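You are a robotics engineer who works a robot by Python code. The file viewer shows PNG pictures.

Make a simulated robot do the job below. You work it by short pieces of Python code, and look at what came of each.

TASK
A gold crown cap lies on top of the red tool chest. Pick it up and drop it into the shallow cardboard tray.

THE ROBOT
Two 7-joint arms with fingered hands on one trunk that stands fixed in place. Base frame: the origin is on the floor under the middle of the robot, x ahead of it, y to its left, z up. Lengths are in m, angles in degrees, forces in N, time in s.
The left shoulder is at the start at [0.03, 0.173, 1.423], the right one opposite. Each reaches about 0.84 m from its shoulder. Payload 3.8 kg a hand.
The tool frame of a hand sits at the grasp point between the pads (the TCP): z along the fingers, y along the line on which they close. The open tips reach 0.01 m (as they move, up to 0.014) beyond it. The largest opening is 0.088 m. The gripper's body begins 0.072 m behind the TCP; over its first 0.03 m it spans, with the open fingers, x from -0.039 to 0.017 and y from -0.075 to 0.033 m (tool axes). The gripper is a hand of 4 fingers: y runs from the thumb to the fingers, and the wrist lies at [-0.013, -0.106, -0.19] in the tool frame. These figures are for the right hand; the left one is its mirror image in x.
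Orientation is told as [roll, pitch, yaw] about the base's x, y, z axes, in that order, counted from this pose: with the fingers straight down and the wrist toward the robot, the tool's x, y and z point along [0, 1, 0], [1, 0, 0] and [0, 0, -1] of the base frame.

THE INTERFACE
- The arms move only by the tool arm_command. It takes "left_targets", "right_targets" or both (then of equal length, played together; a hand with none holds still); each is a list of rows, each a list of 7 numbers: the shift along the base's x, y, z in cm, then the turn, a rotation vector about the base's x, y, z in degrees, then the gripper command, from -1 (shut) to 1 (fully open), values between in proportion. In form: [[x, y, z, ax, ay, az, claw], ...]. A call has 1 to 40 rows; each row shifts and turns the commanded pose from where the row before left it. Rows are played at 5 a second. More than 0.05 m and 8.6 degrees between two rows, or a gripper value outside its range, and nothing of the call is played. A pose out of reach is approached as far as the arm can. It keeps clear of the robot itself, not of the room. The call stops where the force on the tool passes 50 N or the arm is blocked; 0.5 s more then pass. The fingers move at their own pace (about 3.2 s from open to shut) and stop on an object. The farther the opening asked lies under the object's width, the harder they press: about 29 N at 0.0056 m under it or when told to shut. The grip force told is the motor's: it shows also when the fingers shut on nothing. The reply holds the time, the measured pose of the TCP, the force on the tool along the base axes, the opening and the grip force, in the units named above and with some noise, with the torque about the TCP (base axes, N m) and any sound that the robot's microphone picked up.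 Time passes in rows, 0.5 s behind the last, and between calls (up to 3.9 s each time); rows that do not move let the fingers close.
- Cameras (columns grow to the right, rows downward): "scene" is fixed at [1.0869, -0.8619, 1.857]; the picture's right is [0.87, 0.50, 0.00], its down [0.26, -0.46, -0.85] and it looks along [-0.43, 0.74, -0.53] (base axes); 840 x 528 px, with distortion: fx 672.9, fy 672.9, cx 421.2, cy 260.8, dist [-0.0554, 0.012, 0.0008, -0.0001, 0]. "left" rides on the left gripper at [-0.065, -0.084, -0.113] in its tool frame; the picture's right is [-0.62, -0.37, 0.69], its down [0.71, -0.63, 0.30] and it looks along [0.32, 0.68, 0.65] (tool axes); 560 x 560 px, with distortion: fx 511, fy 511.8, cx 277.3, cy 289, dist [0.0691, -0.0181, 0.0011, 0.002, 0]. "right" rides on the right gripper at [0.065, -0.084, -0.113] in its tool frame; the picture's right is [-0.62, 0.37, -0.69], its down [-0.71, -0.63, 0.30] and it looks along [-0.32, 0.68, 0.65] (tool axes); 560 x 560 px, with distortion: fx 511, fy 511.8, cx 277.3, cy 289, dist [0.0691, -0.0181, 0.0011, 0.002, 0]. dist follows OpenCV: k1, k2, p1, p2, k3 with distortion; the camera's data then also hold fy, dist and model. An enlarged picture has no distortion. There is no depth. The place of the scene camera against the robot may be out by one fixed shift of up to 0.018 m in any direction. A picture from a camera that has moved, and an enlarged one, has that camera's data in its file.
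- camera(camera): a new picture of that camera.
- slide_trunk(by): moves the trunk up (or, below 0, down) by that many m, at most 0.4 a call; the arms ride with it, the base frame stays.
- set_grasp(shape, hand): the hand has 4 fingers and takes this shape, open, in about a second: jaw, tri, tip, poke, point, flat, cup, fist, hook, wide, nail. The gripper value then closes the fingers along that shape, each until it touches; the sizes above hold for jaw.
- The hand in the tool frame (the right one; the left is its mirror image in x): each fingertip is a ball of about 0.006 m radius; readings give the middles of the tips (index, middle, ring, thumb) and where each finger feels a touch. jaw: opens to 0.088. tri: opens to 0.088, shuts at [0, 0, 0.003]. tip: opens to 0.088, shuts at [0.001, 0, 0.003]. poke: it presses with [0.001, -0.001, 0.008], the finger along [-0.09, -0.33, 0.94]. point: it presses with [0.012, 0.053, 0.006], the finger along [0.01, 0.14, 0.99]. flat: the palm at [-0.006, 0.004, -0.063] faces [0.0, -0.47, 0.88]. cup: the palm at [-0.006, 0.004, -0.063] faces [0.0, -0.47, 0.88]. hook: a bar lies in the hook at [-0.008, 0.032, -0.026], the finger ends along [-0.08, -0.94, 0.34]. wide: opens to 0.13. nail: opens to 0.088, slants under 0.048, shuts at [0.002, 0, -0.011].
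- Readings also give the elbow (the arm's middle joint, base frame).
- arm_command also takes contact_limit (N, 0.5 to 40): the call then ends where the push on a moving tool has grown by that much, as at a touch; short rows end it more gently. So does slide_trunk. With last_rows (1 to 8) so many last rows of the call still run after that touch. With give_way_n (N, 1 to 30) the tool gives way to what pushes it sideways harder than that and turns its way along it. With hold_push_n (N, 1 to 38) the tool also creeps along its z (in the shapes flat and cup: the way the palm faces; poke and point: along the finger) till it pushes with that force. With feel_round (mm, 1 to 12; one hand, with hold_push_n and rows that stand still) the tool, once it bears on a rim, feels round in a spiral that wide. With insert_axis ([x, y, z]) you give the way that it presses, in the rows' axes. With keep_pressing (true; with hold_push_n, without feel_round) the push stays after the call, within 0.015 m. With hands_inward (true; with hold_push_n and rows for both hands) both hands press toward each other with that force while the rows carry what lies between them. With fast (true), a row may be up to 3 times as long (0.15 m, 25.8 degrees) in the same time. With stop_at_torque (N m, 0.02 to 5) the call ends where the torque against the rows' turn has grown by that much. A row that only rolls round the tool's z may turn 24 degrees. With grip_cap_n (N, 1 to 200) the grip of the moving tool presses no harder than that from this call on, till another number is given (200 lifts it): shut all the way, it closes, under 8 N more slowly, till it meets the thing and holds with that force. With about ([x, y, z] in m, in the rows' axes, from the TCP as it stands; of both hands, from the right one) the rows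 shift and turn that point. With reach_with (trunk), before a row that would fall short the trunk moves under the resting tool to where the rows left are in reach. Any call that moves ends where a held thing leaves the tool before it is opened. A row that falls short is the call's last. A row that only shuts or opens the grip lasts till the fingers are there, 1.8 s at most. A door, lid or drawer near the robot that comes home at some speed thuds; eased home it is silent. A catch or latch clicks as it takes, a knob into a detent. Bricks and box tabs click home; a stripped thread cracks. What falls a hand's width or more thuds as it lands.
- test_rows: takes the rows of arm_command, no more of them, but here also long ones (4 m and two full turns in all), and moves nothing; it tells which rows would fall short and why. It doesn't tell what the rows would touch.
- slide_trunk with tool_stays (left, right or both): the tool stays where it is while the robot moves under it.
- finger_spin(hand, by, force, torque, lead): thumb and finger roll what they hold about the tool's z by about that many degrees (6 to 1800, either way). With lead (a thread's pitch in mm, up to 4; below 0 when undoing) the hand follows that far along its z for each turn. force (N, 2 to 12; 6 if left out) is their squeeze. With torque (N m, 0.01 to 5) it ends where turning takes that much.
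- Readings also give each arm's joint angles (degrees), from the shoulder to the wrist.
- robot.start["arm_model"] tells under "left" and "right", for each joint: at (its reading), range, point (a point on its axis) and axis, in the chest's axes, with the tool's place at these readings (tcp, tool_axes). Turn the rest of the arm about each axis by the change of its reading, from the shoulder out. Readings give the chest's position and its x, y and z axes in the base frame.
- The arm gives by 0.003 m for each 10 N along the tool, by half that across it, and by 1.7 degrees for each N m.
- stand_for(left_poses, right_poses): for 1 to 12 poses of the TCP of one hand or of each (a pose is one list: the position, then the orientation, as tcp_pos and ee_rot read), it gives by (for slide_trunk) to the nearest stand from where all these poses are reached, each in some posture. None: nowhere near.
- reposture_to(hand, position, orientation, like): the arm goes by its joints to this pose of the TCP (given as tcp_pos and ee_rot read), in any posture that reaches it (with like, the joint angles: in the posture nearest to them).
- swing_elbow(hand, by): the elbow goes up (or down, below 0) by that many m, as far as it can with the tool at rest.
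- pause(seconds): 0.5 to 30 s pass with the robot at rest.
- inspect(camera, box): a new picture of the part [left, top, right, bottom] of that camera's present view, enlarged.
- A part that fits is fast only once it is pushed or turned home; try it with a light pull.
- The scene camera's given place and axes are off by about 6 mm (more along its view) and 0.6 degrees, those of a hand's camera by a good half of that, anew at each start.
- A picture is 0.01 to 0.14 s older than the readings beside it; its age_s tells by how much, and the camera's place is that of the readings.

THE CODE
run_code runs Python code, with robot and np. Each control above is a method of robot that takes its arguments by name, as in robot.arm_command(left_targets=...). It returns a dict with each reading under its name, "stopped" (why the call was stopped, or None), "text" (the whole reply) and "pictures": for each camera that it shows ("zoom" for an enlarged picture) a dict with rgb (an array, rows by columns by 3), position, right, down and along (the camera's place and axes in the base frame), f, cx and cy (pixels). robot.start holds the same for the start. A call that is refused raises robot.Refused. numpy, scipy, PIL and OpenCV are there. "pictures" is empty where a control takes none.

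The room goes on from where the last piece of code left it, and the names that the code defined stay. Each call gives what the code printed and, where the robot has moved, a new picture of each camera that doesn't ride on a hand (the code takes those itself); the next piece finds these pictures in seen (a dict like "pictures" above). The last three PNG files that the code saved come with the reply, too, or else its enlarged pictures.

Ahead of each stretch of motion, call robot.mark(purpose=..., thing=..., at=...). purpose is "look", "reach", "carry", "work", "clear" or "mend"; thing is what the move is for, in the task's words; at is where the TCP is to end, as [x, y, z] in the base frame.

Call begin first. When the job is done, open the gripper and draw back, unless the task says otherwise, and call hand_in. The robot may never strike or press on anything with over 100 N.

Request:
begin()

```text
The code runs in /workdir/runs/start0.
time: 0.0
left_tcp_pos: [0.4408, 0.171, 1.3911]
left_ee_rot: [-0.1, 0.0, 0.1]
left_force: [0.0, -0.5, 0.2]
left_torque: [-0.06, -0.01, 0.01]
left_finger_gap: 0.0875
left_grip_force: 0.1
left_shape: jaw
left_fingertips: [[-0.0051, 0.0501, 0.0019], [0.0084, 0.0502, 0.0029], [0.0232, 0.051, -0.0004], [-0.0001, -0.0495, 0.0004]]
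left_joint angles: [-8.8, 3.9, -0.6, 126.4, -59.2, 24.5, 51.2]
left_elbow: [0.0848, 0.2766, 1.7276]
right_tcp_pos: [0.4373, -0.2524, 1.3274]
right_ee_rot: [0.0, 0.0, -0.1]
right_force: [0.0, 0.2, 0.5]
right_torque: [0.01, -0.04, -0.01]
right_finger_gap: 0.0874
right_grip_force: 0.0
right_shape: jaw
right_fingertips: [[0.0048, 0.0487, 0.0017], [-0.0088, 0.0502, 0.0028], [-0.0226, 0.0501, 0.0003], [-0.0005, -0.0496, 0.0007]]
right_joint angles: [3.0, 7.5, -7.2, 129.7, -74.7, 9.0, 54.7]
right_elbow: [0.1074, -0.2901, 1.7168]
trunk travel left (down, up): [-0.43, 0.16]
chest position: [-0.0, -0.0001, 1.423]
chest axes: [[1.0, -0.0004, -0.0002], [0.0004, 1.0, 0.0], [0.0002, 0.0, 1.0]]
at 0 s; pictures: scene
```

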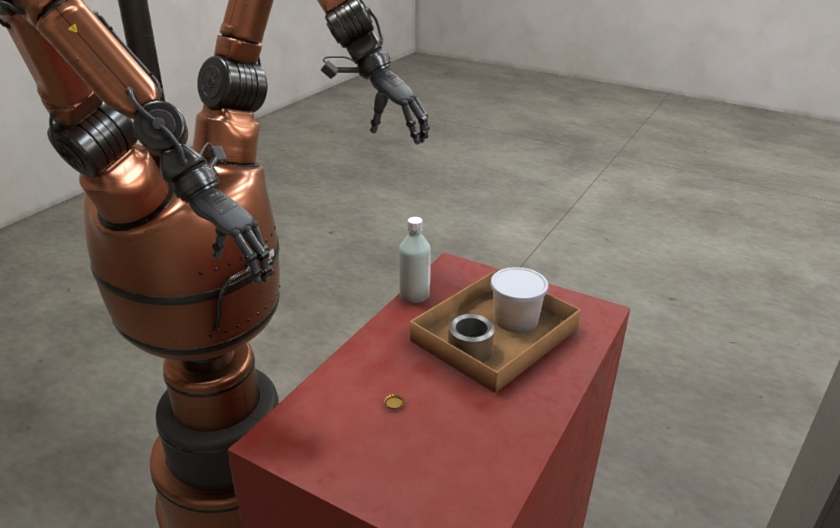

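```python
from PIL import Image
import cv2
print(robot.start.keys())
s=robot.start['pictures']['scene']
print({k:v for k,v in s.items() if k!='rgb'})
z=robot.inspect(camera='scene',box=[360,378,430,426])
zc=z['pictures']['zoom'];print({k:v for k,v in zc.items() if k!='rgb'}, zc['rgb'].shape)
Image.fromarray(zc['rgb']).save('z1.png')
r=robot.camera(camera='right'); R0=r['pictures']['right']; Image.fromarray(R0['rgb']).save('r0.png')
l=robot.camera(camera='left'); L0=l['pictures']['left']; Image.fromarray(L0['rgb']).save('l0.png')
print({k:v for k,v in R0.items() if k!='rgb'})
print({k:v for k,v in L0.items() if k!='rgb'})
print(robot.start['arm_model'])
```

```text
dict_keys(['stopped', 'text', 'time', 'left_tcp_pos', 'left_ee_rot', 'left_force', 'left_torque', 'left_finger_gap', 'left_grip_force', 'left_shape', 'left_fingertips', 'left_joint angles', 'left_elbow', 'right_tcp_pos', 'right_ee_rot', 'right_force', 'right_torque', 'right_finger_gap', 'right_grip_force', 'right_shape', 'right_fingertips', 'right_joint angles', 'right_elbow', 'trunk travel left (down, up)', 'chest position', 'chest axes', 'pictures', 'arm_model'])
{'position': array([ 1.0869, -0.8619,  1.857 ]), 'right': array([0.8653, 0.5013, 0.    ]), 'down': array([ 0.2638, -0.4553, -0.8504]), 'along': array([-0.4263,  0.7358, -0.5262]), 'f': 672.9, 'cx': 421.2, 'cy': 260.8, 'fy': 672.9, 'dist': array([-0.0554,  0.012 ,  0.0008, -0.0001,  0.    ]), 'model': 'radial', 'age_s': 0.074}
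{'position': array([ 1.0869, -0.8619,  1.857 ]), 'right': array([0.8653, 0.5013, 0.    ]), 'down': array([ 0.2638, -0.4553, -0.8504]), 'along': array([-0.4263,  0.7358, -0.5262]), 'f': 7318.1, 'cx': 705.7, 'cy': -1276.5, 'age_s': 0.074} (526, 840, 3)
{'position': array([ 0.3537, -0.1849,  1.4412]), 'right': array([ 0.3667, -0.6203,  0.6933]), 'down': array([-0.6314, -0.7133, -0.3043]), 'along': array([ 0.6833, -0.3262, -0.6532]), 'f': 511.0, 'cx': 277.3, 'cy': 289.0, 'fy': 511.8, 'dist': array([ 0.0691, -0.0181,  0.0011,  0.002 ,  0.    ]), 'model': 'radial', 'age_s': 0.033}
{'position': array([0.3563, 0.1054, 1.5059]), 'right': array([-0.3691, -0.6188, -0.6934]), 'down': array([-0.6298,  0.7152, -0.303 ]), 'along': array([ 0.6833,  0.3249, -0.6538]), 'f': 511.0, 'cx': 277.3, 'cy': 289.0, 'fy': 511.8, 'dist': array([ 0.0691, -0.0181,  0.0011,  0.002 ,  0.    ]), 'model': 'radial', 'age_s': 0.036}
{'left': {'at': [-8.82, 3.91, -0.62, 126.41, -59.22, 24.49, 51.25], 'range': [[-129.0, 129.0], [-84.0, 118.0], [-147.0, 147.0], [2.0, 147.0], [-164.0, 164.0], [-115.0, 115.0], [-172.0, 172.0]], 'point': [[0.0297, 0.1192, -0.1483], [0.0297, 0.1735, 0.0003], [0.0362, 0.2056, 0.0913], [0.0864, 0.275, 0.303], [0.181, 0.2504, 0.2753], [0.3338, 0.1849, 0.1598], [0.3759, 0.1849, 0.1039]], 'axis': [[-0.0002, 0.3429, 0.9394], [0.1534, 0.9283, -0.3388], [-0.0672, -0.3323, -0.9408], [0.1427, 0.93, -0.3387], [-0.7549, 0.3236, 0.5705], [0.623, 0.6257, 0.4695], [-0.602, 0.0002, 0.7985]], 'slides': [False, False, False, False, False, False, False], 'tcp': [0.4397, 0.1723, -0.03], 'tool_axes': [[0.0004, 1.0, 0.0], [1.0, -0.0004, 0.0002], [0.0002, 0.0, -1.0]]}, 'right': {'at': [3.04, 7.55, -7.2, 129.67, -74.68, 9.04, 54.73], 'range': [[-129.0, 129.0], [-84.0, 118.0], [-147.0, 147.0], [2.0, 147.0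], [-164.0, 164.0], [-115.0, 115.0], [-172.0, 172.0]], 'point': [[0.0297, -0.1192, -0.1483], [0.0297, -0.1734, 0.0003], [0.0424, -0.2069, 0.0901], [0.1065, -0.2894, 0.2933], [0.1958, -0.2895, 0.2446], [0.3308, -0.2638, 0.0961], [0.373, -0.2638, 0.0402]], 'axis': [[0.0002, 0.3429, -0.9394], [0.0529, 0.9381, 0.3424], [0.131, -0.3465, 0.9289], [0.1765, 0.9301, 0.322], [0.6674, 0.1274, -0.7338], [-0.6512, 0.5779, -0.4919], [0.6023, -0.0009, -0.7983]], 'slides': [False, False, False, False, False, False, False], 'tcp': [0.4369, -0.2513, -0.0936], 'tool_axes': [[0.001, 1.0, -0.0004], [1.0, -0.001, 0.0006], [0.0006, -0.0004, -1.0]]}}
at 0 s; pictures: z1.png, r0.png, l0.png
```

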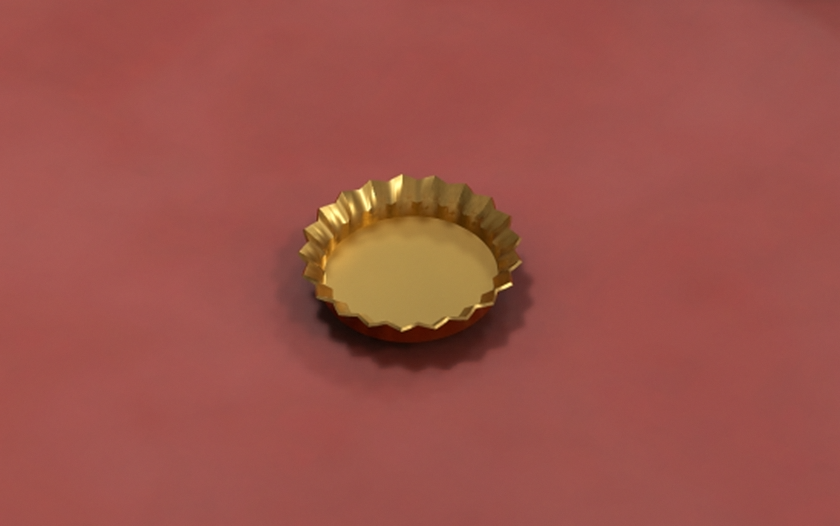

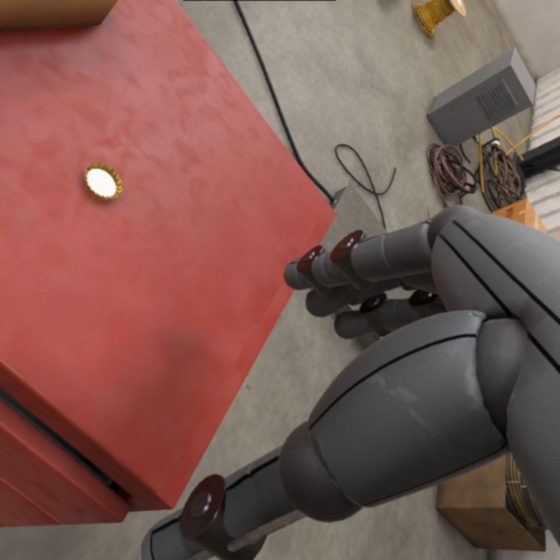

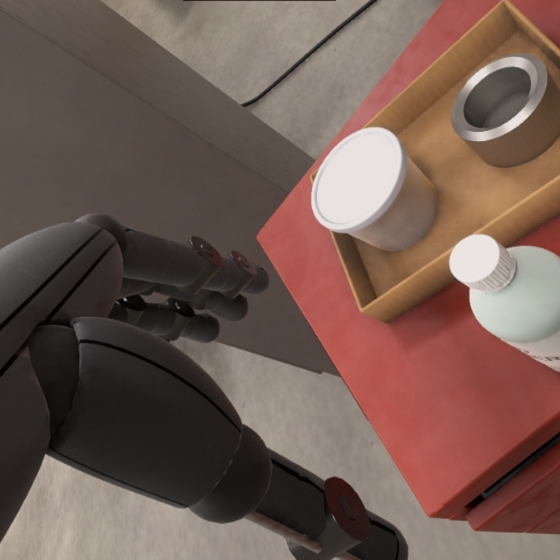

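```python
def ray(c,u,v):
    K=np.array([[c['f'],0,c['cx']],[0,c.get('fy',c['f']),c['cy']],[0,0,1]])
    d=np.array(c.get('dist',np.zeros(5)),float)
    p=cv2.undistortPoints(np.array([[[u,v]]],float),K,d)[0,0]
    r=p[0]*np.array(c['right'])+p[1]*np.array(c['down'])+np.array(c['along'])
    return np.array(c['position']),r/np.linalg.norm(r)
def tri(*rs):
    A=np.zeros((3,3));b=np.zeros(3)
    for o,d in rs:
        M=np.eye(3)-np.outer(d,d);A+=M;b+=M@o
    p=np.linalg.solve(A,b)
    return p,[np.linalg.norm(np.cross(p-o,d)) for o,d in rs]
def onz(r,z):
    o,d=r;return o+d*(z-o[2])/d[2]
def proj(c,p):
    q=np.array(p)-c['position'];q=np.array([q@c['right'],q@c['down'],q@c['along']])
    K=np.array([[c['f'],0,c['cx']],[0,c.get('fy',c['f']),c['cy']],[0,0,1]])
    return cv2.projectPoints(q[None],np.zeros(3),np.zeros(3),K,np.array(c.get('dist',np.zeros(5)),float))[0][0,0]
np.set_printoptions(precision=4,suppress=True)
S=s
print('cap',tri(ray(zc,411,253),ray(R0,103,181)))
print('corner near right',tri(ray(S,229,449),ray(R0,175,508)))
print('corner far left',tri(ray(S,630,307),ray(L0,257,237)))
print('corner near left',tri(ray(S,444,253),ray(L0,431,516)))
print('tray top corner far right',tri(ray(S,497,374),ray(L0,504,1)))
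print('bottle top',tri(ray(S,415,220),ray(L0,475,260)))
print('ring top',tri(ray(S,472,326),ray(L0,499,98)))
print('tub top',tri(ray(S,519,281),ray(L0,358,180)))
zr=robot.inspect(camera='right',box=[53,131,153,231])['pictures']['zoom'];Image.fromarray(zr['rgb']).save('zr.png')
zt=robot.inspect(camera='scene',box=[380,240,620,400])['pictures']['zoom'];Image.fromarray(zt['rgb']).save('zt.png')
print(zr['rgb'].shape,zt['rgb'].shape)
```

```text
cap (array([ 0.6447, -0.1761,  1.0877]), [np.float64(0.006759542026163044), np.float64(0.006759542026162867)])
corner near right (array([ 0.4839, -0.3882,  1.0812]), [np.float64(0.007368257306415067), np.float64(0.007368257306415168)])
corner far left (array([0.9029, 0.3016, 1.0729]), [np.float64(0.005678402027977533), np.float64(0.0056784020279777615)])
corner near left (array([0.4821, 0.297 , 1.0743]), [np.float64(0.007242812778640011), np.float64(0.0072428127786398665)])
tray top corner far right (array([ 0.7767, -0.0626,  1.1175]), [np.float64(0.00810407064076961), np.float64(0.008104070640769744)])
bottle top (array([0.5136, 0.1148, 1.2513]), [np.float64(0.006269765511698771), np.float64(0.006269765511698715)])
ring top (array([0.6894, 0.0134, 1.1317]), [np.float64(0.005207341440361146), np.float64(0.005207341440360814)])
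tub top (array([0.7212, 0.1398, 1.1659]), [np.float64(0.003874074876310731), np.float64(0.0038740748763105674)])
(560, 560, 3) (526, 840, 3)
at 0 s; pictures: zr.png, zt.png
```

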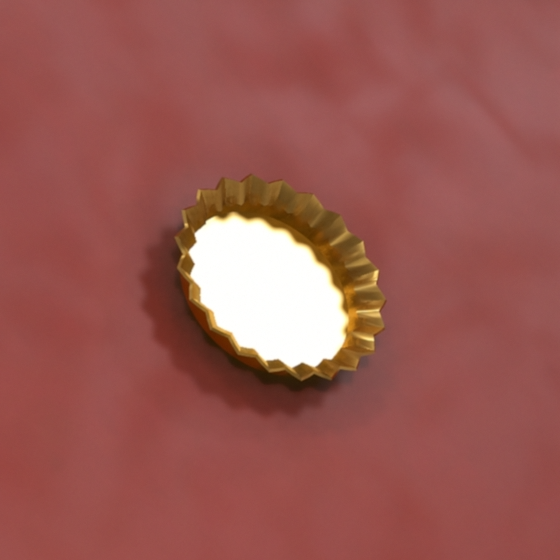

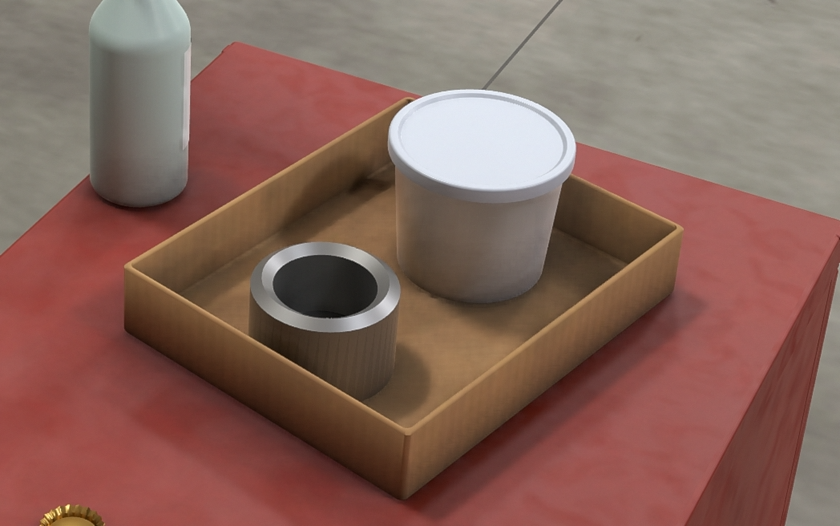

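```python
from scipy.spatial.transform import Rotation as Rot
B=np.array([[0,1,0],[1,0,0],[0,0,-1]],float).T
def Rtool(rpy): return Rot.from_euler('xyz',rpy,degrees=True).as_matrix()@B
st=robot.start
Z={}
for h,box in (('right',[200,220,300,290]),('left',[350,90,450,160])):
    c=robot.inspect(camera='scene',box=box)['pictures']['zoom'];Z[h]=c
    im=c['rgb'].copy()
    for t in st[h+'_fingertips']:
        p=np.array(st[h+'_tcp_pos'])+Rtool(st[h+'_ee_rot'])@np.array(t)
        u=proj(c,p);print(h,p,u)
        cv2.circle(im,(int(u[0]),int(u[1])),4,(0,255,0),-1)
    Image.fromarray(im).save(h+'_z.png')
```

```text
right [ 0.486  -0.2477  1.3257] [625.6458 376.4887]
right [ 0.4875 -0.2613  1.3246] [586.0379 415.8699]
right [ 0.4874 -0.2751  1.3271] [536.2572 438.6185]
right [ 0.3877 -0.2528  1.3267] [235.4729 254.0416]
left [0.4909 0.166  1.3892] [576.7742 371.0083]
left [0.491  0.1795 1.3882] [603.8071 357.698 ]
left [0.4918 0.1943 1.3915] [635.4102 327.4692]
left [0.3913 0.1708 1.3907] [254.4408 288.0439]
at 0 s; pictures: right_z.png, left_z.png
```

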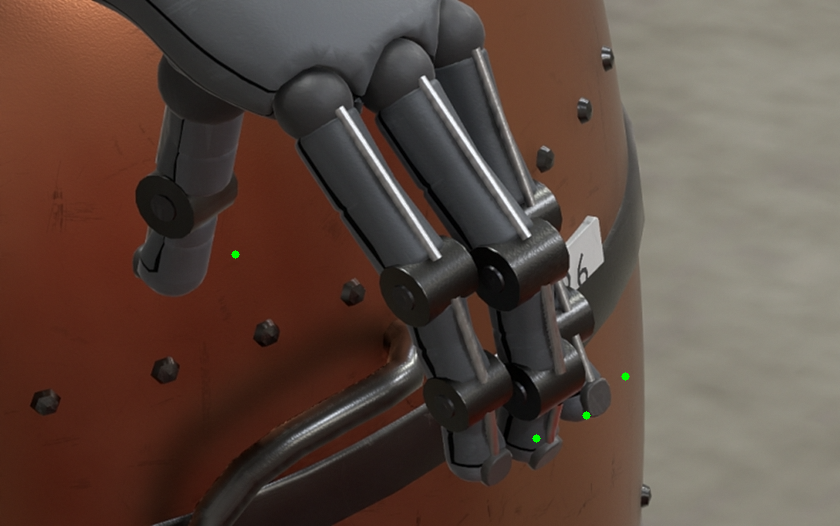

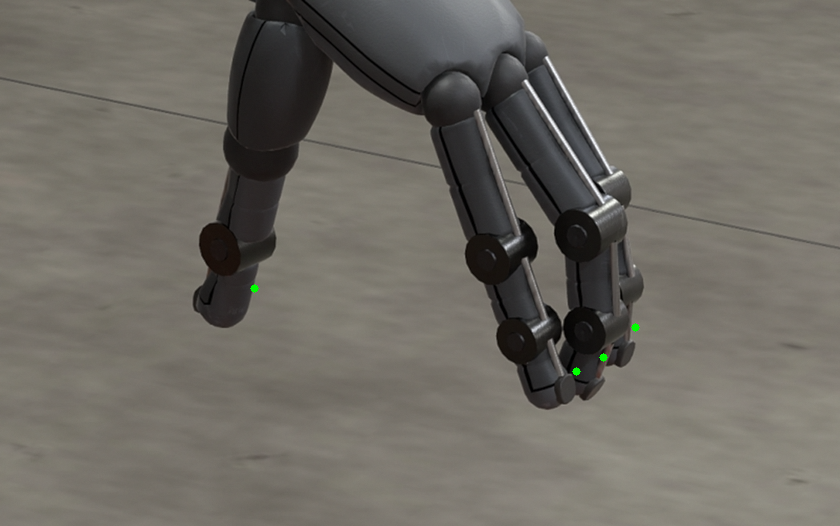

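```python
from scipy.optimize import least_squares
def adj(c,p):
    c=dict(c);Rm=Rot.from_rotvec(p[3:6]).as_matrix()
    c['position']=np.array(c['position'])+p[:3]
    for k in('right','down','along'):c[k]=Rm@np.array(c[k])
    return c
tipsobs={'right':[(582,396),(527,440),(472,455),(177,267)],'left':[(546,385),(578,376),(608,346),(225,304)]}
obs={'cap':[('s',zc,411,253),('r',zr,281,277)],
 'cNR':[('s',S,229,449),('r',R0,175,508)],
 'cFL':[('s',S,630,307),('l',L0,257,237)],
 'cNL':[('s',zt,231,42),('l',L0,431,516)],
 'tFR':[('s',zt,408,431),('l',L0,504,1)],
 'tNL':[('s',zt,409,98),('l',L0,362,311)],
 'bot':[('s',S,415,220),('l',L0,475,260)],
 'ring':[('s',zt,325,285),('l',L0,499,98)],
 'tub':[('s',zt,481,139),('l',L0,358,180)]}
names=list(obs)
P0=np.array([tri(*[ray(c,u,v) for _,c,u,v in obs[n]])[0] for n in names])
def res(x):
    cp={'s':x[:6],'r':x[6:12],'l':x[12:18]};P=x[18:].reshape(-1,3);r=[]
    r+=list(cp['s'][:3]/0.010)+list(cp['s'][3:]/np.radians(0.5))
    for k in 'rl': r+=list(cp[k][:3]/0.003)+list(cp[k][3:]/np.radians(0.3))
    for n,p in zip(names,P):
        for k,c,u,v in obs[n]:
            r+=list((proj(adj(c,cp[k]),p)-[u,v])/c['f']/0.002)
    for h in tipsobs:
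        for t,uv in zip(st[h+'_fingertips'],tipsobs[h]):
            p=np.array(st[h+'_tcp_pos'])+Rtool(st[h+'_ee_rot'])@np.array(t)
            r+=list((proj(adj(Z[h],cp['s']),p)-uv)/Z[h]['f']/0.002)
    zs=np.array([P[0,2]-0.006,P[1,2],P[2,2],P[3,2]]);r+=list((zs-zs.mean())/0.0015)
    return np.array(r)
sol=least_squares(res,np.r_[np.zeros(18),P0.ravel()]);x=sol.x
print(sol.cost,x[:18].reshape(3,6))
for n,p in zip(names,x[18:].reshape(-1,3)):print(n,p)
cs=x[:6];ztA=adj(zt,cs)
zrim=x[18:].reshape(-1,3)[4:6,2].mean()
for n,uv in dict(NR=(125,266),FR=(408,431),FL=(683,228),NL=(409,98)).items():print(n,onz(ray(ztA,*uv),zrim))
print('ring',[onz(ray(ztA,*uv),x[18:].reshape(-1,3)[7,2]) for uv in((249,287),(401,287))])
print('tub',[onz(ray(ztA,*uv),x[18:].reshape(-1,3)[8,2]) for uv in((388,140),(576,142))])
a,b=[onz(ray(adj(zc,cs),*uv),x[20]) for uv in((299,252),(523,262))];print('cap dia',np.linalg.norm(a-b))
```

```text
5.097283947331191 [[ 0.0004  0.0101 -0.0034  0.0072 -0.0052  0.0014]
 [-0.0014  0.0005 -0.0007  0.0008  0.002  -0.0003]
 [-0.0009 -0.0021  0.0011 -0.0016 -0.0028 -0.0009]]
cap [ 0.6476 -0.17    1.0878]
cNR [ 0.4858 -0.3807  1.082 ]
cFL [0.9044 0.301  1.0811]
cNL [0.4859 0.2973 1.0817]
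tFR [ 0.7779 -0.059   1.1268]
tNL [0.6471 0.226  1.1262]
bot [0.5177 0.1162 1.255 ]
ring [0.6928 0.0138 1.1361]
tub [0.7256 0.1396 1.1686]
NR [ 0.5852 -0.0149  1.1265]
FR [ 0.7771 -0.0604  1.1265]
FL [0.8386 0.178  1.1265]
NL [0.6471 0.2241 1.1265]
ring [array([ 0.6587, -0.008 ,  1.1361]), array([0.729 , 0.0339, 1.1361])]
tub [array([0.681 , 0.1151, 1.1686]), array([0.7735, 0.1679, 1.1686])]
cap dia 0.03349791826271947
at 0 s; pictures: none, as the robot has not moved
```

```python
def path(p0,r0,p1,r1,g0,g1,n,smooth=True):
    p0,p1=np.array(p0,float),np.array(p1,float)
    rv=(Rot.from_euler('xyz',r1,degrees=True)*Rot.from_euler('xyz',r0,degrees=True).inv()).as_rotvec(degrees=True)
    t=np.linspace(0,1,n+1);s_=(3*t**2-2*t**3) if smooth else t
    return [[*map(float,(p1-p0)*100*d),*map(float,rv*d),float(g0+(g1-g0)*e)] for d,e in zip(np.diff(s_),s_[1:])]
p0=st['right_tcp_pos'];r0=st['right_ee_rot']
for y1,y2 in((0,0),(30,60),(45,75),(60,60)):
    rows=path(p0,r0,[0.648,-0.17,1.15],[0,0,y1],1,0,1)+[[0,0,-6.5,0,0,0,0],[0,0,10,0,0,0,0]]+path([0.648,-0.17,1.185],[0,0,y1],[0.646,0.07,1.185],[0,0,y2],0,0,1)+[[0,0,-8,0,0,0,0]]
    print(y1,y2,robot.test_rows(right_targets=rows)['text'])
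    print(robot.stand_for(right_poses=[[0.648,-0.17,1.08,0,0,y1],[0.646,0.07,1.10,0,0,y2]])['text'])
```

```text
0 0 every row is in reach
right fingertips at the last pose, as now bent (base frame): [[0.695, 0.076, 1.104], [0.696, 0.062, 1.103], [0.696, 0.048, 1.106], [0.596, 0.071, 1.105]]
by: -0.1
30 60 every row is in reach
right fingertips at the last pose, as now bent (base frame): [[0.666, 0.116, 1.104], [0.679, 0.11, 1.103], [0.691, 0.103, 1.106], [0.621, 0.028, 1.105]]
by: None
45 75 every row is in reach
right fingertips at the last pose, as now bent (base frame): [[0.654, 0.12, 1.104], [0.667, 0.117, 1.103], [0.681, 0.113, 1.106], [0.633, 0.023, 1.105]]
by: None
60 60 every row is in reach
right fingertips at the last pose, as now bent (base frame): [[0.666, 0.116, 1.104], [0.679, 0.11, 1.103], [0.691, 0.103, 1.106], [0.621, 0.028, 1.105]]
by: None
at 0 s; pictures: scene
```

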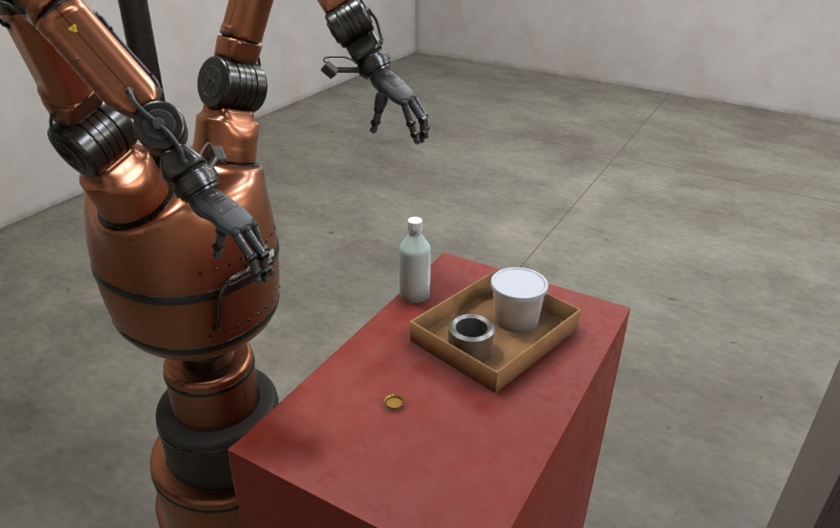

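```python
robot.mark(purpose='reach',thing='gold crown cap',at=[0.6476,-0.170,1.125])
r=robot.set_grasp(shape='nail',hand='right')
print(r['right_fingertips'],r['right_finger_gap'])
r=robot.arm_command(right_targets=path(r['right_tcp_pos'],r['right_ee_rot'],[0.6476,-0.170,1.125],[0,0,45],1,0.02,12))
print(r['text'])
R1=robot.camera(camera='right')['pictures']['right'];Image.fromarray(R1['rgb']).save('r1.png')
z1=robot.inspect(camera='scene',box=[330,340,460,425])['pictures']['zoom'];Image.fromarray(z1['rgb']).save('z1.png')
r1=r
```

```text
[[-0.0001, 0.0491, 0.0025], [-0.008, -0.0031, -0.035], [-0.0209, -0.0055, -0.044], [-0.0005, -0.0496, 0.0007]] 0.088
time: 3.8
left_tcp_pos: [0.4407, 0.1712, 1.3914]
left_ee_rot: [-0.1, 0.0, 0.1]
left_force: [-0.4, -0.3, 0.0]
left_torque: [0.0, 0.0, 0.04]
left_finger_gap: 0.0875
left_grip_force: 0.1
left_shape: jaw
left_fingertips: [[-0.0051, 0.0501, 0.0019], [0.0084, 0.0502, 0.0029], [0.0232, 0.051, -0.0004], [-0.0001, -0.0495, 0.0004]]
left_joint angles: [-8.8, 3.9, -0.6, 126.4, -59.0, 24.5, 51.1]
left_elbow: [0.0861, 0.271, 1.7267]
right_tcp_pos: [0.6468, -0.1689, 1.1247]
right_ee_rot: [-0.1, 0.2, 44.9]
right_force: [0.0, -0.9, -0.2]
right_torque: [0.03, -0.02, -0.01]
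right_finger_gap: 0.0436
right_grip_force: 0.1
right_shape: nail
right_fingertips: [[0.001, 0.0276, -0.0113], [-0.0071, -0.0026, -0.04], [-0.0216, -0.0065, -0.0463], [0.0015, -0.0276, -0.0104]]
right_joint angles: [34.2, 77.9, 50.3, 62.6, -57.8, 36.6, -33.6]
right_elbow: [0.3087, -0.3373, 1.4118]
right joints allow a turn about the tool's z of: [10.0, -30.0]
trunk travel left (down, up): [-0.43, 0.16]
chest position: [0.0001, -0.0001, 1.4229]
chest axes: [[1.0, 0.0, -0.0003], [0.0, 1.0, 0.0], [0.0003, 0.0, 1.0]]
at 4 s; pictures: scene, r1.png, z1.png
```

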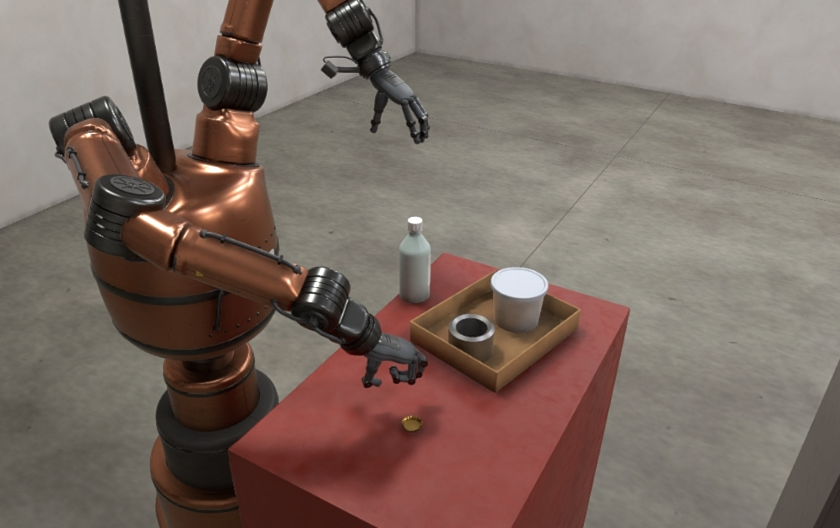

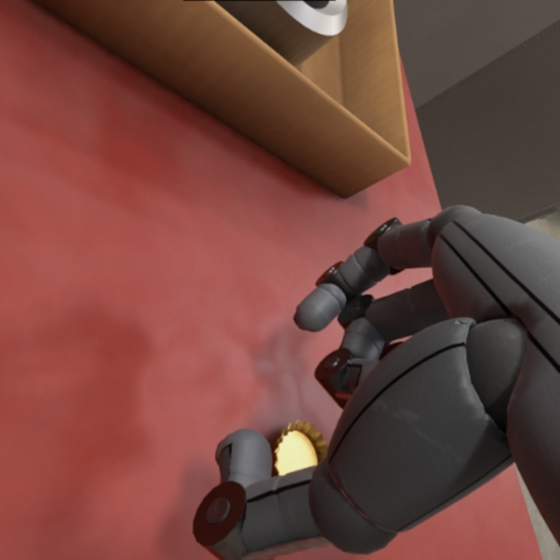

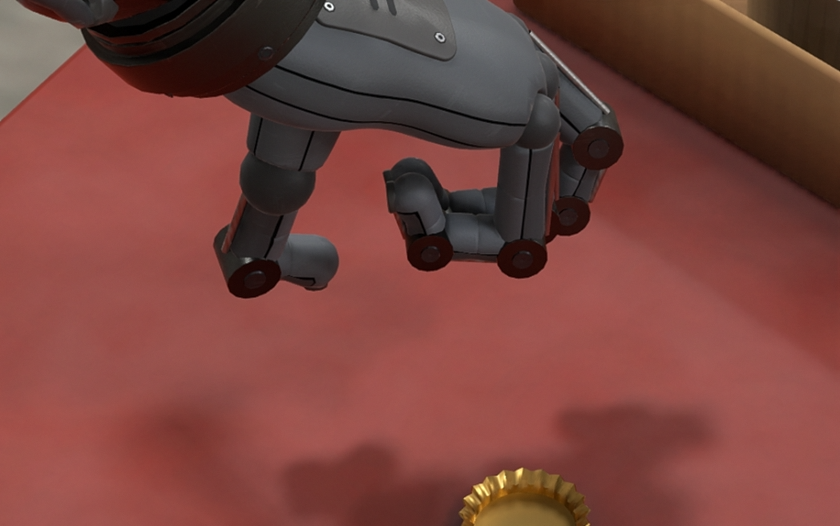

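```python
z2=robot.inspect(camera='scene',box=[377,399,447,447])['pictures']['zoom'];Image.fromarray(z2['rgb']).save('z2.png')
zr2=robot.inspect(camera='right',box=[240,390,360,510])['pictures']['zoom'];Image.fromarray(zr2['rgb']).save('zr2.png')
S1=robot.camera(camera='scene')['pictures']['scene']
Image.fromarray(np.clip(np.abs(S1['rgb'].astype(int)-S['rgb'])*3,0,255).astype('uint8')).save('d.png')
print(onz(ray(adj(S,cs),412,422.5),1.0878), onz(ray(adj(S,cs),394,401),1.0878))
```

```text
[ 0.6967 -0.196   1.0878] [ 0.6468 -0.1695  1.0878]
at 4 s; pictures: z2.png, zr2.png, d.png
```

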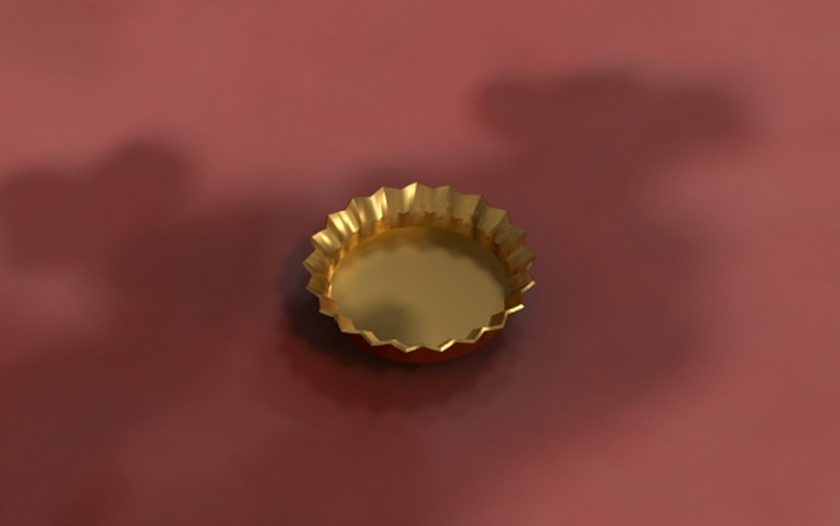

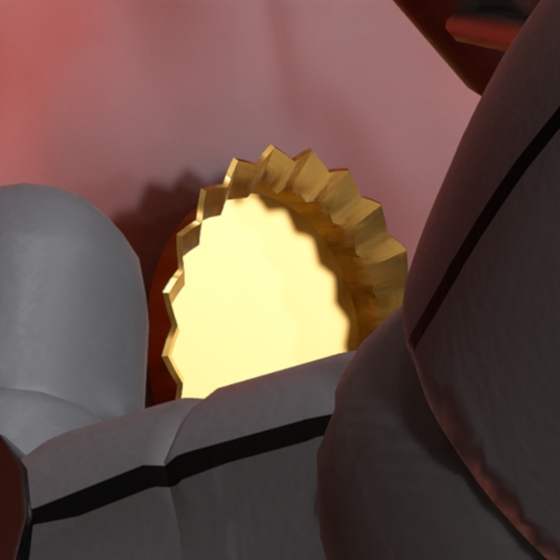

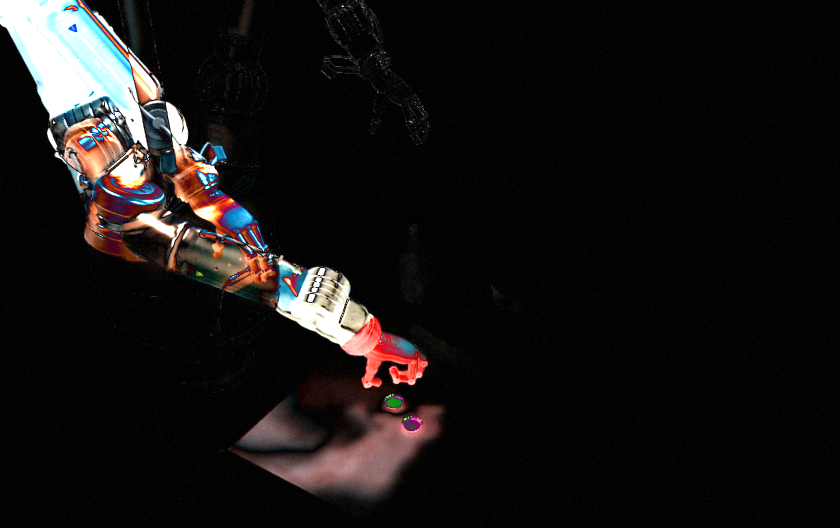

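```python
Rt0=Rtool(st['right_ee_rot']);Rt1=Rtool(r1['right_ee_rot'])
def adjh(c,p,Rt):
    M=Rt@Rt0.T
    return adj(c,np.r_[M@p[:3],M@p[3:]])
rim_r=[(163,357),(164,292),(177,235),(200,188),(233,158),(272,144),(310,148),(348,169),(382,204),(406,251)]
rim_s=[(416,182),(449,185),(480,194),(507,210),(526,233),(535,258),(535,284),(524,308),(505,328),(477,342),(443,351),(407,352),(372,347),(342,334),(320,314),(306,290),(304,264),(311,237),(328,215),(353,197),(384,186)]
def res2(y):
    x=y[:-4];cx_,cy_,cz_,rad=y[-4:];r=list(res(x));P=x[18:].reshape(-1,3)
    cr=adjh(zr2,x[6:12],Rt1);c2=adj(z2,x[:6])
    for c,pts,sg in((cr,rim_r,0.0005),(c2,rim_s,0.002)):
        for uv in pts:
            p=onz(ray(c,*uv),cz_);r.append((np.hypot(p[0]-cx_,p[1]-cy_)-rad)/sg)
    r.append((cz_-P[0,2])/0.0003)
    r+=list((proj(adjh(R1,x[6:12],Rt1),P[4])-[409,160])/511/0.004)
    tp=[np.array(r1['right_tcp_pos'])+Rt1@np.array(t) for t in r1['right_fingertips']]
    r+=list((proj(adj(z1,x[:6]),tp[3])-[313,259])/z1['f']/0.0012)
    r+=list((proj(adj(z1,x[:6]),tp[2])-[411,194])/z1['f']/0.002)
    return np.array(r)
sol2=least_squares(res2,np.r_[x,0.697,-0.196,1.088,0.0165]);y=sol2.x
print(sol2.cost,y[:18].reshape(3,6),y[-4:])
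for n,p in zip(names,y[18:-4].reshape(-1,3)):print(n,p)
tp=[np.array(r1['right_tcp_pos'])+Rt1@np.array(t) for t in r1['right_fingertips']]
print([proj(adjh(R1,y[6:12],Rt1),p) for p in tp],[proj(R1,p) for p in tp])
print([proj(adj(z1,y[:6]),p) for p in tp])
cap=y[-4:-1]
for y1,y2 in((45,45),(45,60),(45,75),(35,60)):
    rows=path(r1['right_tcp_pos'],r1['right_ee_rot'],[cap[0],cap[1],1.105],[0,0,y1],0,0,1)+[[0,0,-3,0,0,0,0],[0,0,10,0,0,0,0]]+path([cap[0],cap[1],1.175],[0,0,y1],[0.646,0.07,1.175],[0,0,y2],0,0,1)+[[0,0,-7,0,0,0,0]]
    print(y1,y2,robot.test_rows(right_targets=rows)['text'])
```

```text
6.676903022289684 [[-0.0021  0.0115 -0.0066  0.0081 -0.0037  0.0002]
 [-0.0028  0.0016 -0.0001  0.0001  0.0009 -0.0003]
 [-0.0012 -0.0026  0.0012 -0.0018 -0.0023 -0.0027]] [ 0.6965 -0.1979  1.0891  0.0167]
cap [ 0.6463 -0.1693  1.0891]
cNR [ 0.4847 -0.3797  1.0831]
cFL [0.9027 0.2989 1.0822]
cNL [0.4855 0.2959 1.0828]
tFR [ 0.7771 -0.0605  1.1267]
tNL [0.6462 0.2246 1.1271]
bot [0.5172 0.1154 1.2554]
ring [0.6916 0.0129 1.1369]
tub [0.7245 0.1383 1.1692]
[array([317.7105, 309.4245]), array([384.4831, 380.6104]), array([436.057 , 427.8058]), array([243.2812, 456.1942])] [array([311.528 , 312.2562]), array([377.798 , 385.5161]), array([430.2108, 433.7252]), array([233.8667, 462.7492])]
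[array([519.9631, 219.9325]), array([411.7519, 172.959 ]), array([409.0819, 193.0748]), array([310.2844, 256.4277])]
45 45 right hand would fall short: row 2 (row 2: the arm is stretched; short by 0.019 m and 0.0 degrees; another posture of the arm reaches the last pose; with reach_with the robot looks for a place from which the rows are in reach)
right fingertips at the last pose, as now bent (base frame): [[0.665, 0.09, 1.117], [0.649, 0.063, 1.146], [0.657, 0.051, 1.153], [0.626, 0.051, 1.117]]
45 60 right hand would fall short: row 2 (row 2: the arm is stretched; short by 0.019 m and 0.0 degrees; another posture of the arm reaches the last pose; with reach_with the robot looks for a place from which the rows are in reach)
right fingertips at the last pose, as now bent (base frame): [[0.659, 0.094, 1.117], [0.651, 0.063, 1.146], [0.662, 0.054, 1.153], [0.632, 0.046, 1.117]]
45 75 right hand would fall short: row 2, 5 (row 2: the arm is stretched; short by 0.019 m and 0.0 degrees; the last pose is in reach with the trunk moved by -0.05 m; with reach_with the robot looks for a place from which the rows are in reach)
right fingertips at the last pose, as now bent (base frame): [[0.652, 0.096, 1.117], [0.653, 0.065, 1.146], [0.665, 0.058, 1.153], [0.638, 0.043, 1.117]]
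35 60 every row is in reach
right fingertips at the last pose, as now bent (base frame): [[0.659, 0.094, 1.117], [0.651, 0.063, 1.146], [0.662, 0.054, 1.153], [0.632, 0.046, 1.117]]
at 4 s; pictures: scene
```

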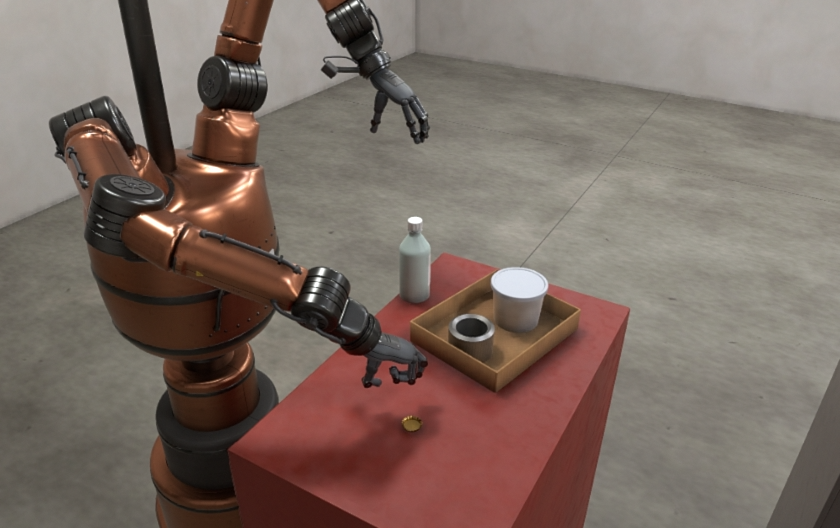

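```python
YAW=20
tgt=np.array([0.6972,-0.1982,1.094])-Rtool([0,0,YAW])@np.array([0.0012,0,0])
rows=path(r1['right_tcp_pos'],r1['right_ee_rot'],tgt,[0,0,YAW],0.02,0.02,6)
t=robot.test_rows(right_targets=rows+[[0,0,-3,0,0,0,0]])['text'];print(t)
if t.startswith('every'):
    robot.mark(purpose='reach',thing='gold crown cap',at=[float(v) for v in tgt])
    r2=robot.arm_command(right_targets=rows)
    def show(r): print('\n'.join(l for l in r['text'].split('\n') if not l.startswith('left')))
    show(r2)
    R2=robot.inspect(camera='right',box=[180,270,400,490])['pictures']['zoom'];Image.fromarray(R2['rgb']).save('r2.png')
    z3=robot.inspect(camera='scene',box=[362,380,462,445])['pictures']['zoom'];Image.fromarray(z3['rgb']).save('z3.png')
```

```text
every row is in reach
right fingertips at the last pose, as now bent (base frame): [[0.723, -0.189, 1.076], [0.698, -0.207, 1.105], [0.7, -0.221, 1.112], [0.671, -0.208, 1.076]]
time: 5.4
right_tcp_pos: [0.6994, -0.1991, 1.095]
right_ee_rot: [-0.2, 0.0, 20.0]
right_force: [-0.6, -0.1, 0.6]
right_torque: [-0.01, 0.0, -0.01]
right_finger_gap: 0.0445
right_grip_force: 0.1
right_shape: nail
right_fingertips: [[0.0003, 0.0282, -0.0094], [-0.0071, -0.0026, -0.04], [-0.0216, -0.0065, -0.0463], [-0.0002, -0.029, -0.0117]]
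right_joint angles: [25.5, 81.4, 37.0, 48.6, -60.3, 27.5, -7.7]
right_elbow: [0.3309, -0.2921, 1.4019]
right joints allow a turn about the tool's z of: [0.0, -20.0]
trunk travel left (down, up): [-0.43, 0.16]
chest position: [0.0002, -0.0, 1.4229]
chest axes: [[1.0, 0.0, -0.0004], [0.0, 1.0, -0.0001], [0.0004, 0.0001, 1.0]]
at 5 s; pictures: scene, r2.png, z3.png
```

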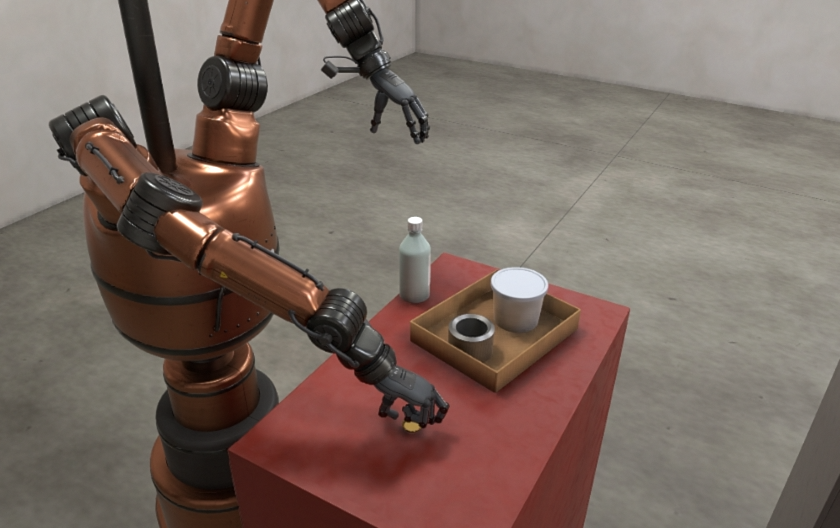

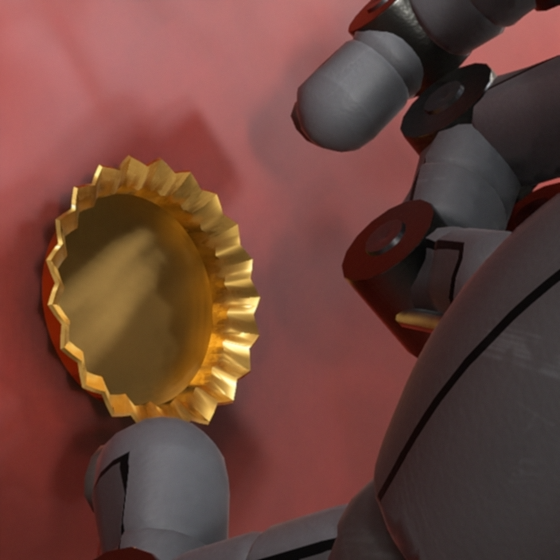

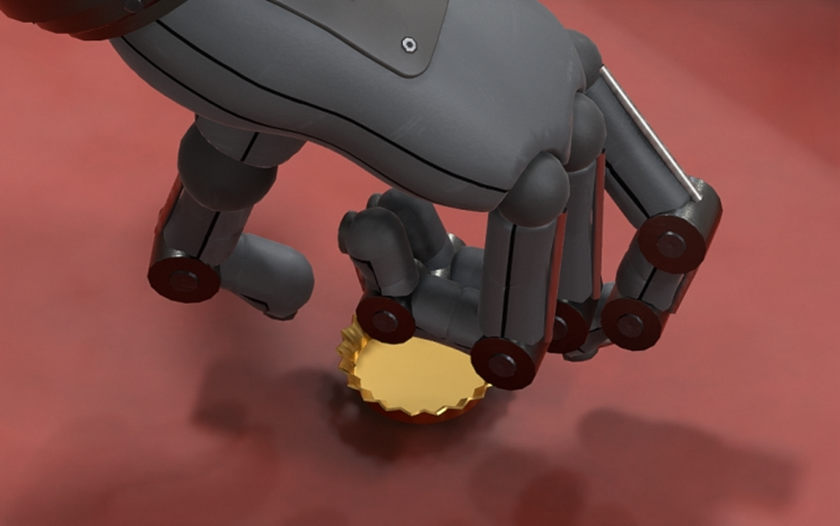

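```python
Rt2=Rtool(r2['right_ee_rot'])
rim2=[(128,155),(160,158),(191,173),(218,195),(239,225),(253,260),(260,298),(259,335),(251,371),(234,402),(208,424),(114,417),(84,391),(62,348),(50,302),(48,257),(56,218),(73,187),(98,166)]
for name,c in(('adj',adjh(R2,y[6:12],Rt2)),('raw',R2)):
    for zz in(1.087,1.089,1.091):
        P=np.array([onz(ray(c,*uv),zz)[:2] for uv in rim2])
        f=least_squares(lambda q:np.hypot(*(P-q[:2]).T)-q[2],[0.7,-0.2,0.016]);print(name,zz,f.x,np.std(f.fun))
    tp=[np.array(r2['right_tcp_pos'])+Rt2@np.array(t) for t in ([0.001,0.028,-0.0105],[0.001,-0.028,-0.011])]
    print([proj(c,p) for p in tp])
print(tp,[proj(adj(z3,y[:6]),p) for p in tp])
print(Rt2.T@(R2['position']-r2['right_tcp_pos']),Rt1.T@(R1['position']-r1['right_tcp_pos']),Rt0.T@(R0['position']-st['right_tcp_pos']))
```

```text
adj 1.087 [ 0.6989 -0.1986  0.0171] 0.00011527003171161932
adj 1.089 [ 0.6972 -0.1981  0.0168] 0.00011335748870943424
adj 1.091 [ 0.6955 -0.1975  0.0165] 0.00011144494570726167
[array([345.2212,  94.3389]), array([167.0264, 466.1842])]
raw 1.087 [ 0.7023 -0.1991  0.0171] 0.00011463642582938105
raw 1.089 [ 0.7006 -0.1985  0.0168] 0.00011273532424016736
raw 1.091 [ 0.6989 -0.198   0.0165] 0.00011083422265095972
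[array([329.5896, 101.3785]), array([143.4594, 482.2833])]
[array([ 0.7254, -0.1885,  1.1055]), array([ 0.6727, -0.2077,  1.106 ])] [array([575.2677, 312.9755]), array([287.9139, 272.6658])]
[ 0.0649 -0.0839 -0.1128] [ 0.0654 -0.0824 -0.1125] [ 0.0674 -0.0837 -0.1138]
at 5 s; pictures: none, as the robot has not moved
```

```python
robot.mark(purpose='reach',thing='gold crown cap',at=[0.6985,-0.199,1.079])
ra=robot.arm_command(right_targets=[[-0.05,0,-0.6,0,0,0,0.02],[-0.03,0,-0.5,0,0,0,0.02]],contact_limit=3)
print(ra['right_tcp_pos'],ra['right_force'],ra['stopped'])
rb=robot.arm_command(right_targets=[[0,0,0,0,0,0,0.02]]*4,hold_push_n=3);show(rb)
if rb['right_force'][2]>1.5:
    rc=robot.arm_command(right_targets=[[0,0,0,0,0,0,-1]]*3,hold_push_n=3,grip_cap_n=5);show(rc)
R3=robot.inspect(camera='right',box=[180,270,400,490])['pictures']['zoom'];Image.fromarray(R3['rgb']).save('r3.png')
z4=robot.inspect(camera='scene',box=[362,385,462,450])['pictures']['zoom'];Image.fromarray(z4['rgb']).save('z4.png')
```

```text
[0.6984, -0.1989, 1.0841] [0.7, 0.5, -0.3] None
time: 7.6
right_tcp_pos: [0.6984, -0.1993, 1.0802]
right_ee_rot: [-0.2, -0.2, 20.1]
right_force: [0.8, 0.0, 1.5]
right_mean force: [-0.07, -0.6, 0.8]
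right_torque: [0.02, -0.07, 0.01]
right_finger_gap: 0.0446
right_grip_force: 0.2
right_shape: nail
right_fingertips: [[-0.0002, 0.0279, -0.0115], [-0.0071, -0.0026, -0.04], [-0.0216, -0.0065, -0.0463], [-0.0002, -0.029, -0.0117]]
right_touch: [[0.0022, 0.0262, -0.0045], -, -, [-0.0017, -0.0249, -0.0043]]
right_joint angles: [25.6, 83.3, 36.9, 47.0, -60.2, 26.6, -8.9]
right_elbow: [0.3313, -0.2893, 1.3896]
right joints allow a turn about the tool's z of: [0.0, -10.0]
trunk travel left (down, up): [-0.43, 0.16]
chest position: [-0.0003, -0.0001, 1.4229]
chest axes: [[1.0, 0.0, 0.0], [0.0, 1.0, 0.0], [0.0, 0.0, 1.0]]
at 8 s; pictures: scene, r3.png, z4.png
```

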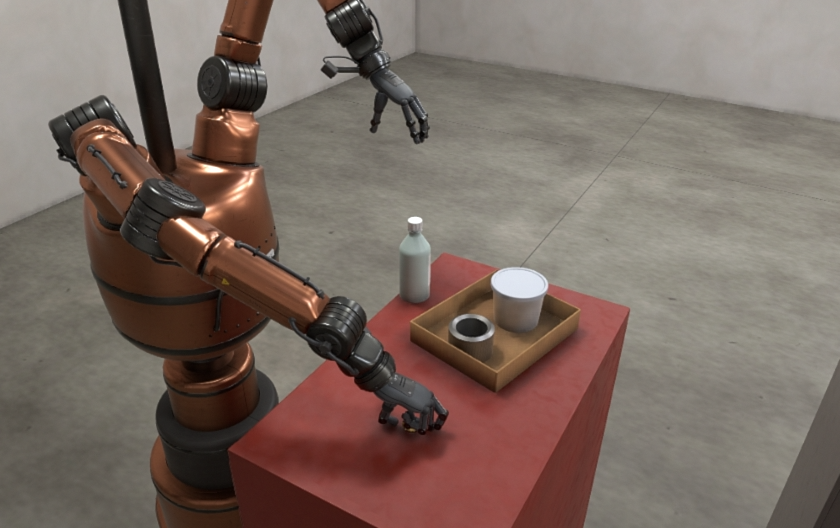

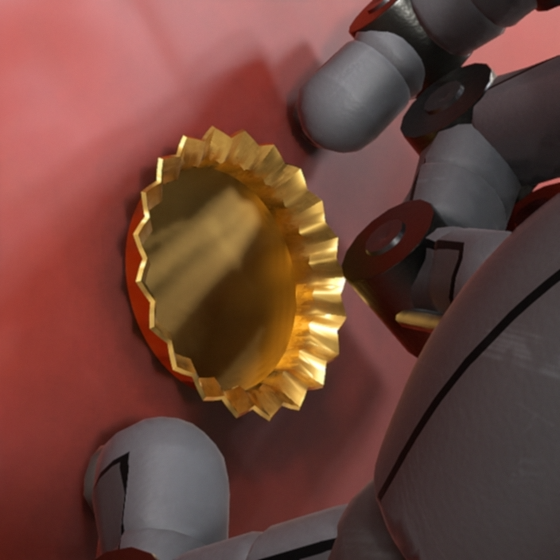

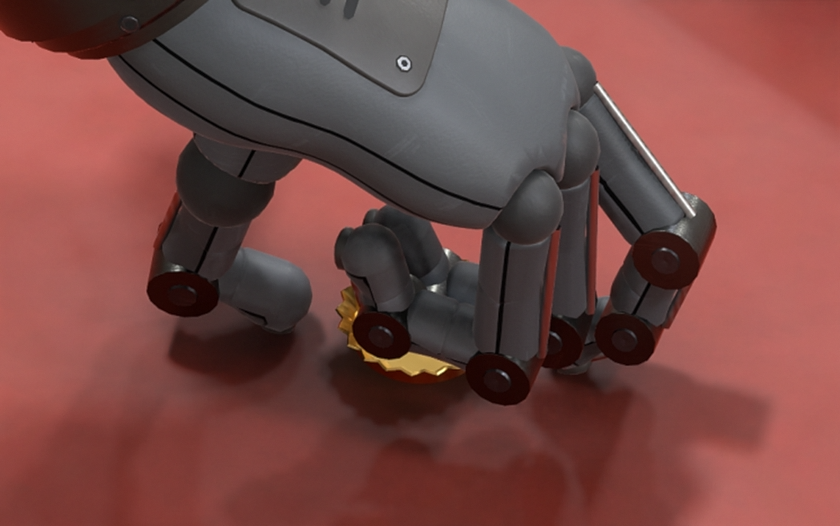

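```python
rc=robot.arm_command(right_targets=[[0,0,0,0,0,0,-1]]*3,hold_push_n=3,grip_cap_n=5);show(rc)
R3=robot.inspect(camera='right',box=[180,270,400,490])['pictures']['zoom'];Image.fromarray(R3['rgb']).save('r3.png')
z4=robot.inspect(camera='scene',box=[362,385,462,450])['pictures']['zoom'];Image.fromarray(z4['rgb']).save('z4.png')
```

```text
time: 9.5
right_tcp_pos: [0.6975, -0.1999, 1.0796]
right_ee_rot: [-0.2, -0.1, 20.1]
right_force: [1.0, -1.0, 3.4]
right_mean force: [0.29, 0.2, 3.14]
right_torque: [0.03, 0.01, 0.02]
right_finger_gap: 0.0248
right_grip_force: 5.0
right_shape: nail
right_fingertips: [[0.0016, 0.0173, -0.011], [-0.0075, -0.0035, -0.0467], [-0.0213, -0.0064, -0.0521], [0.0007, -0.0196, -0.0106]]
right_touch: [[0.0029, 0.014, -0.0089], -, -, [0.001, -0.0158, -0.0096]]
right_joint angles: [25.5, 83.4, 36.8, 47.0, -60.2, 26.6, -8.8]
right_elbow: [0.3313, -0.2893, 1.3896]
right joints allow a turn about the tool's z of: [0.0, -10.0]
trunk travel left (down, up): [-0.43, 0.16]
chest position: [-0.0003, -0.0001, 1.4229]
chest axes: [[1.0, -0.0001, 0.0], [0.0001, 1.0, 0.0], [0.0, 0.0, 1.0]]
at 9 s; pictures: scene, r3.png, z4.png
```

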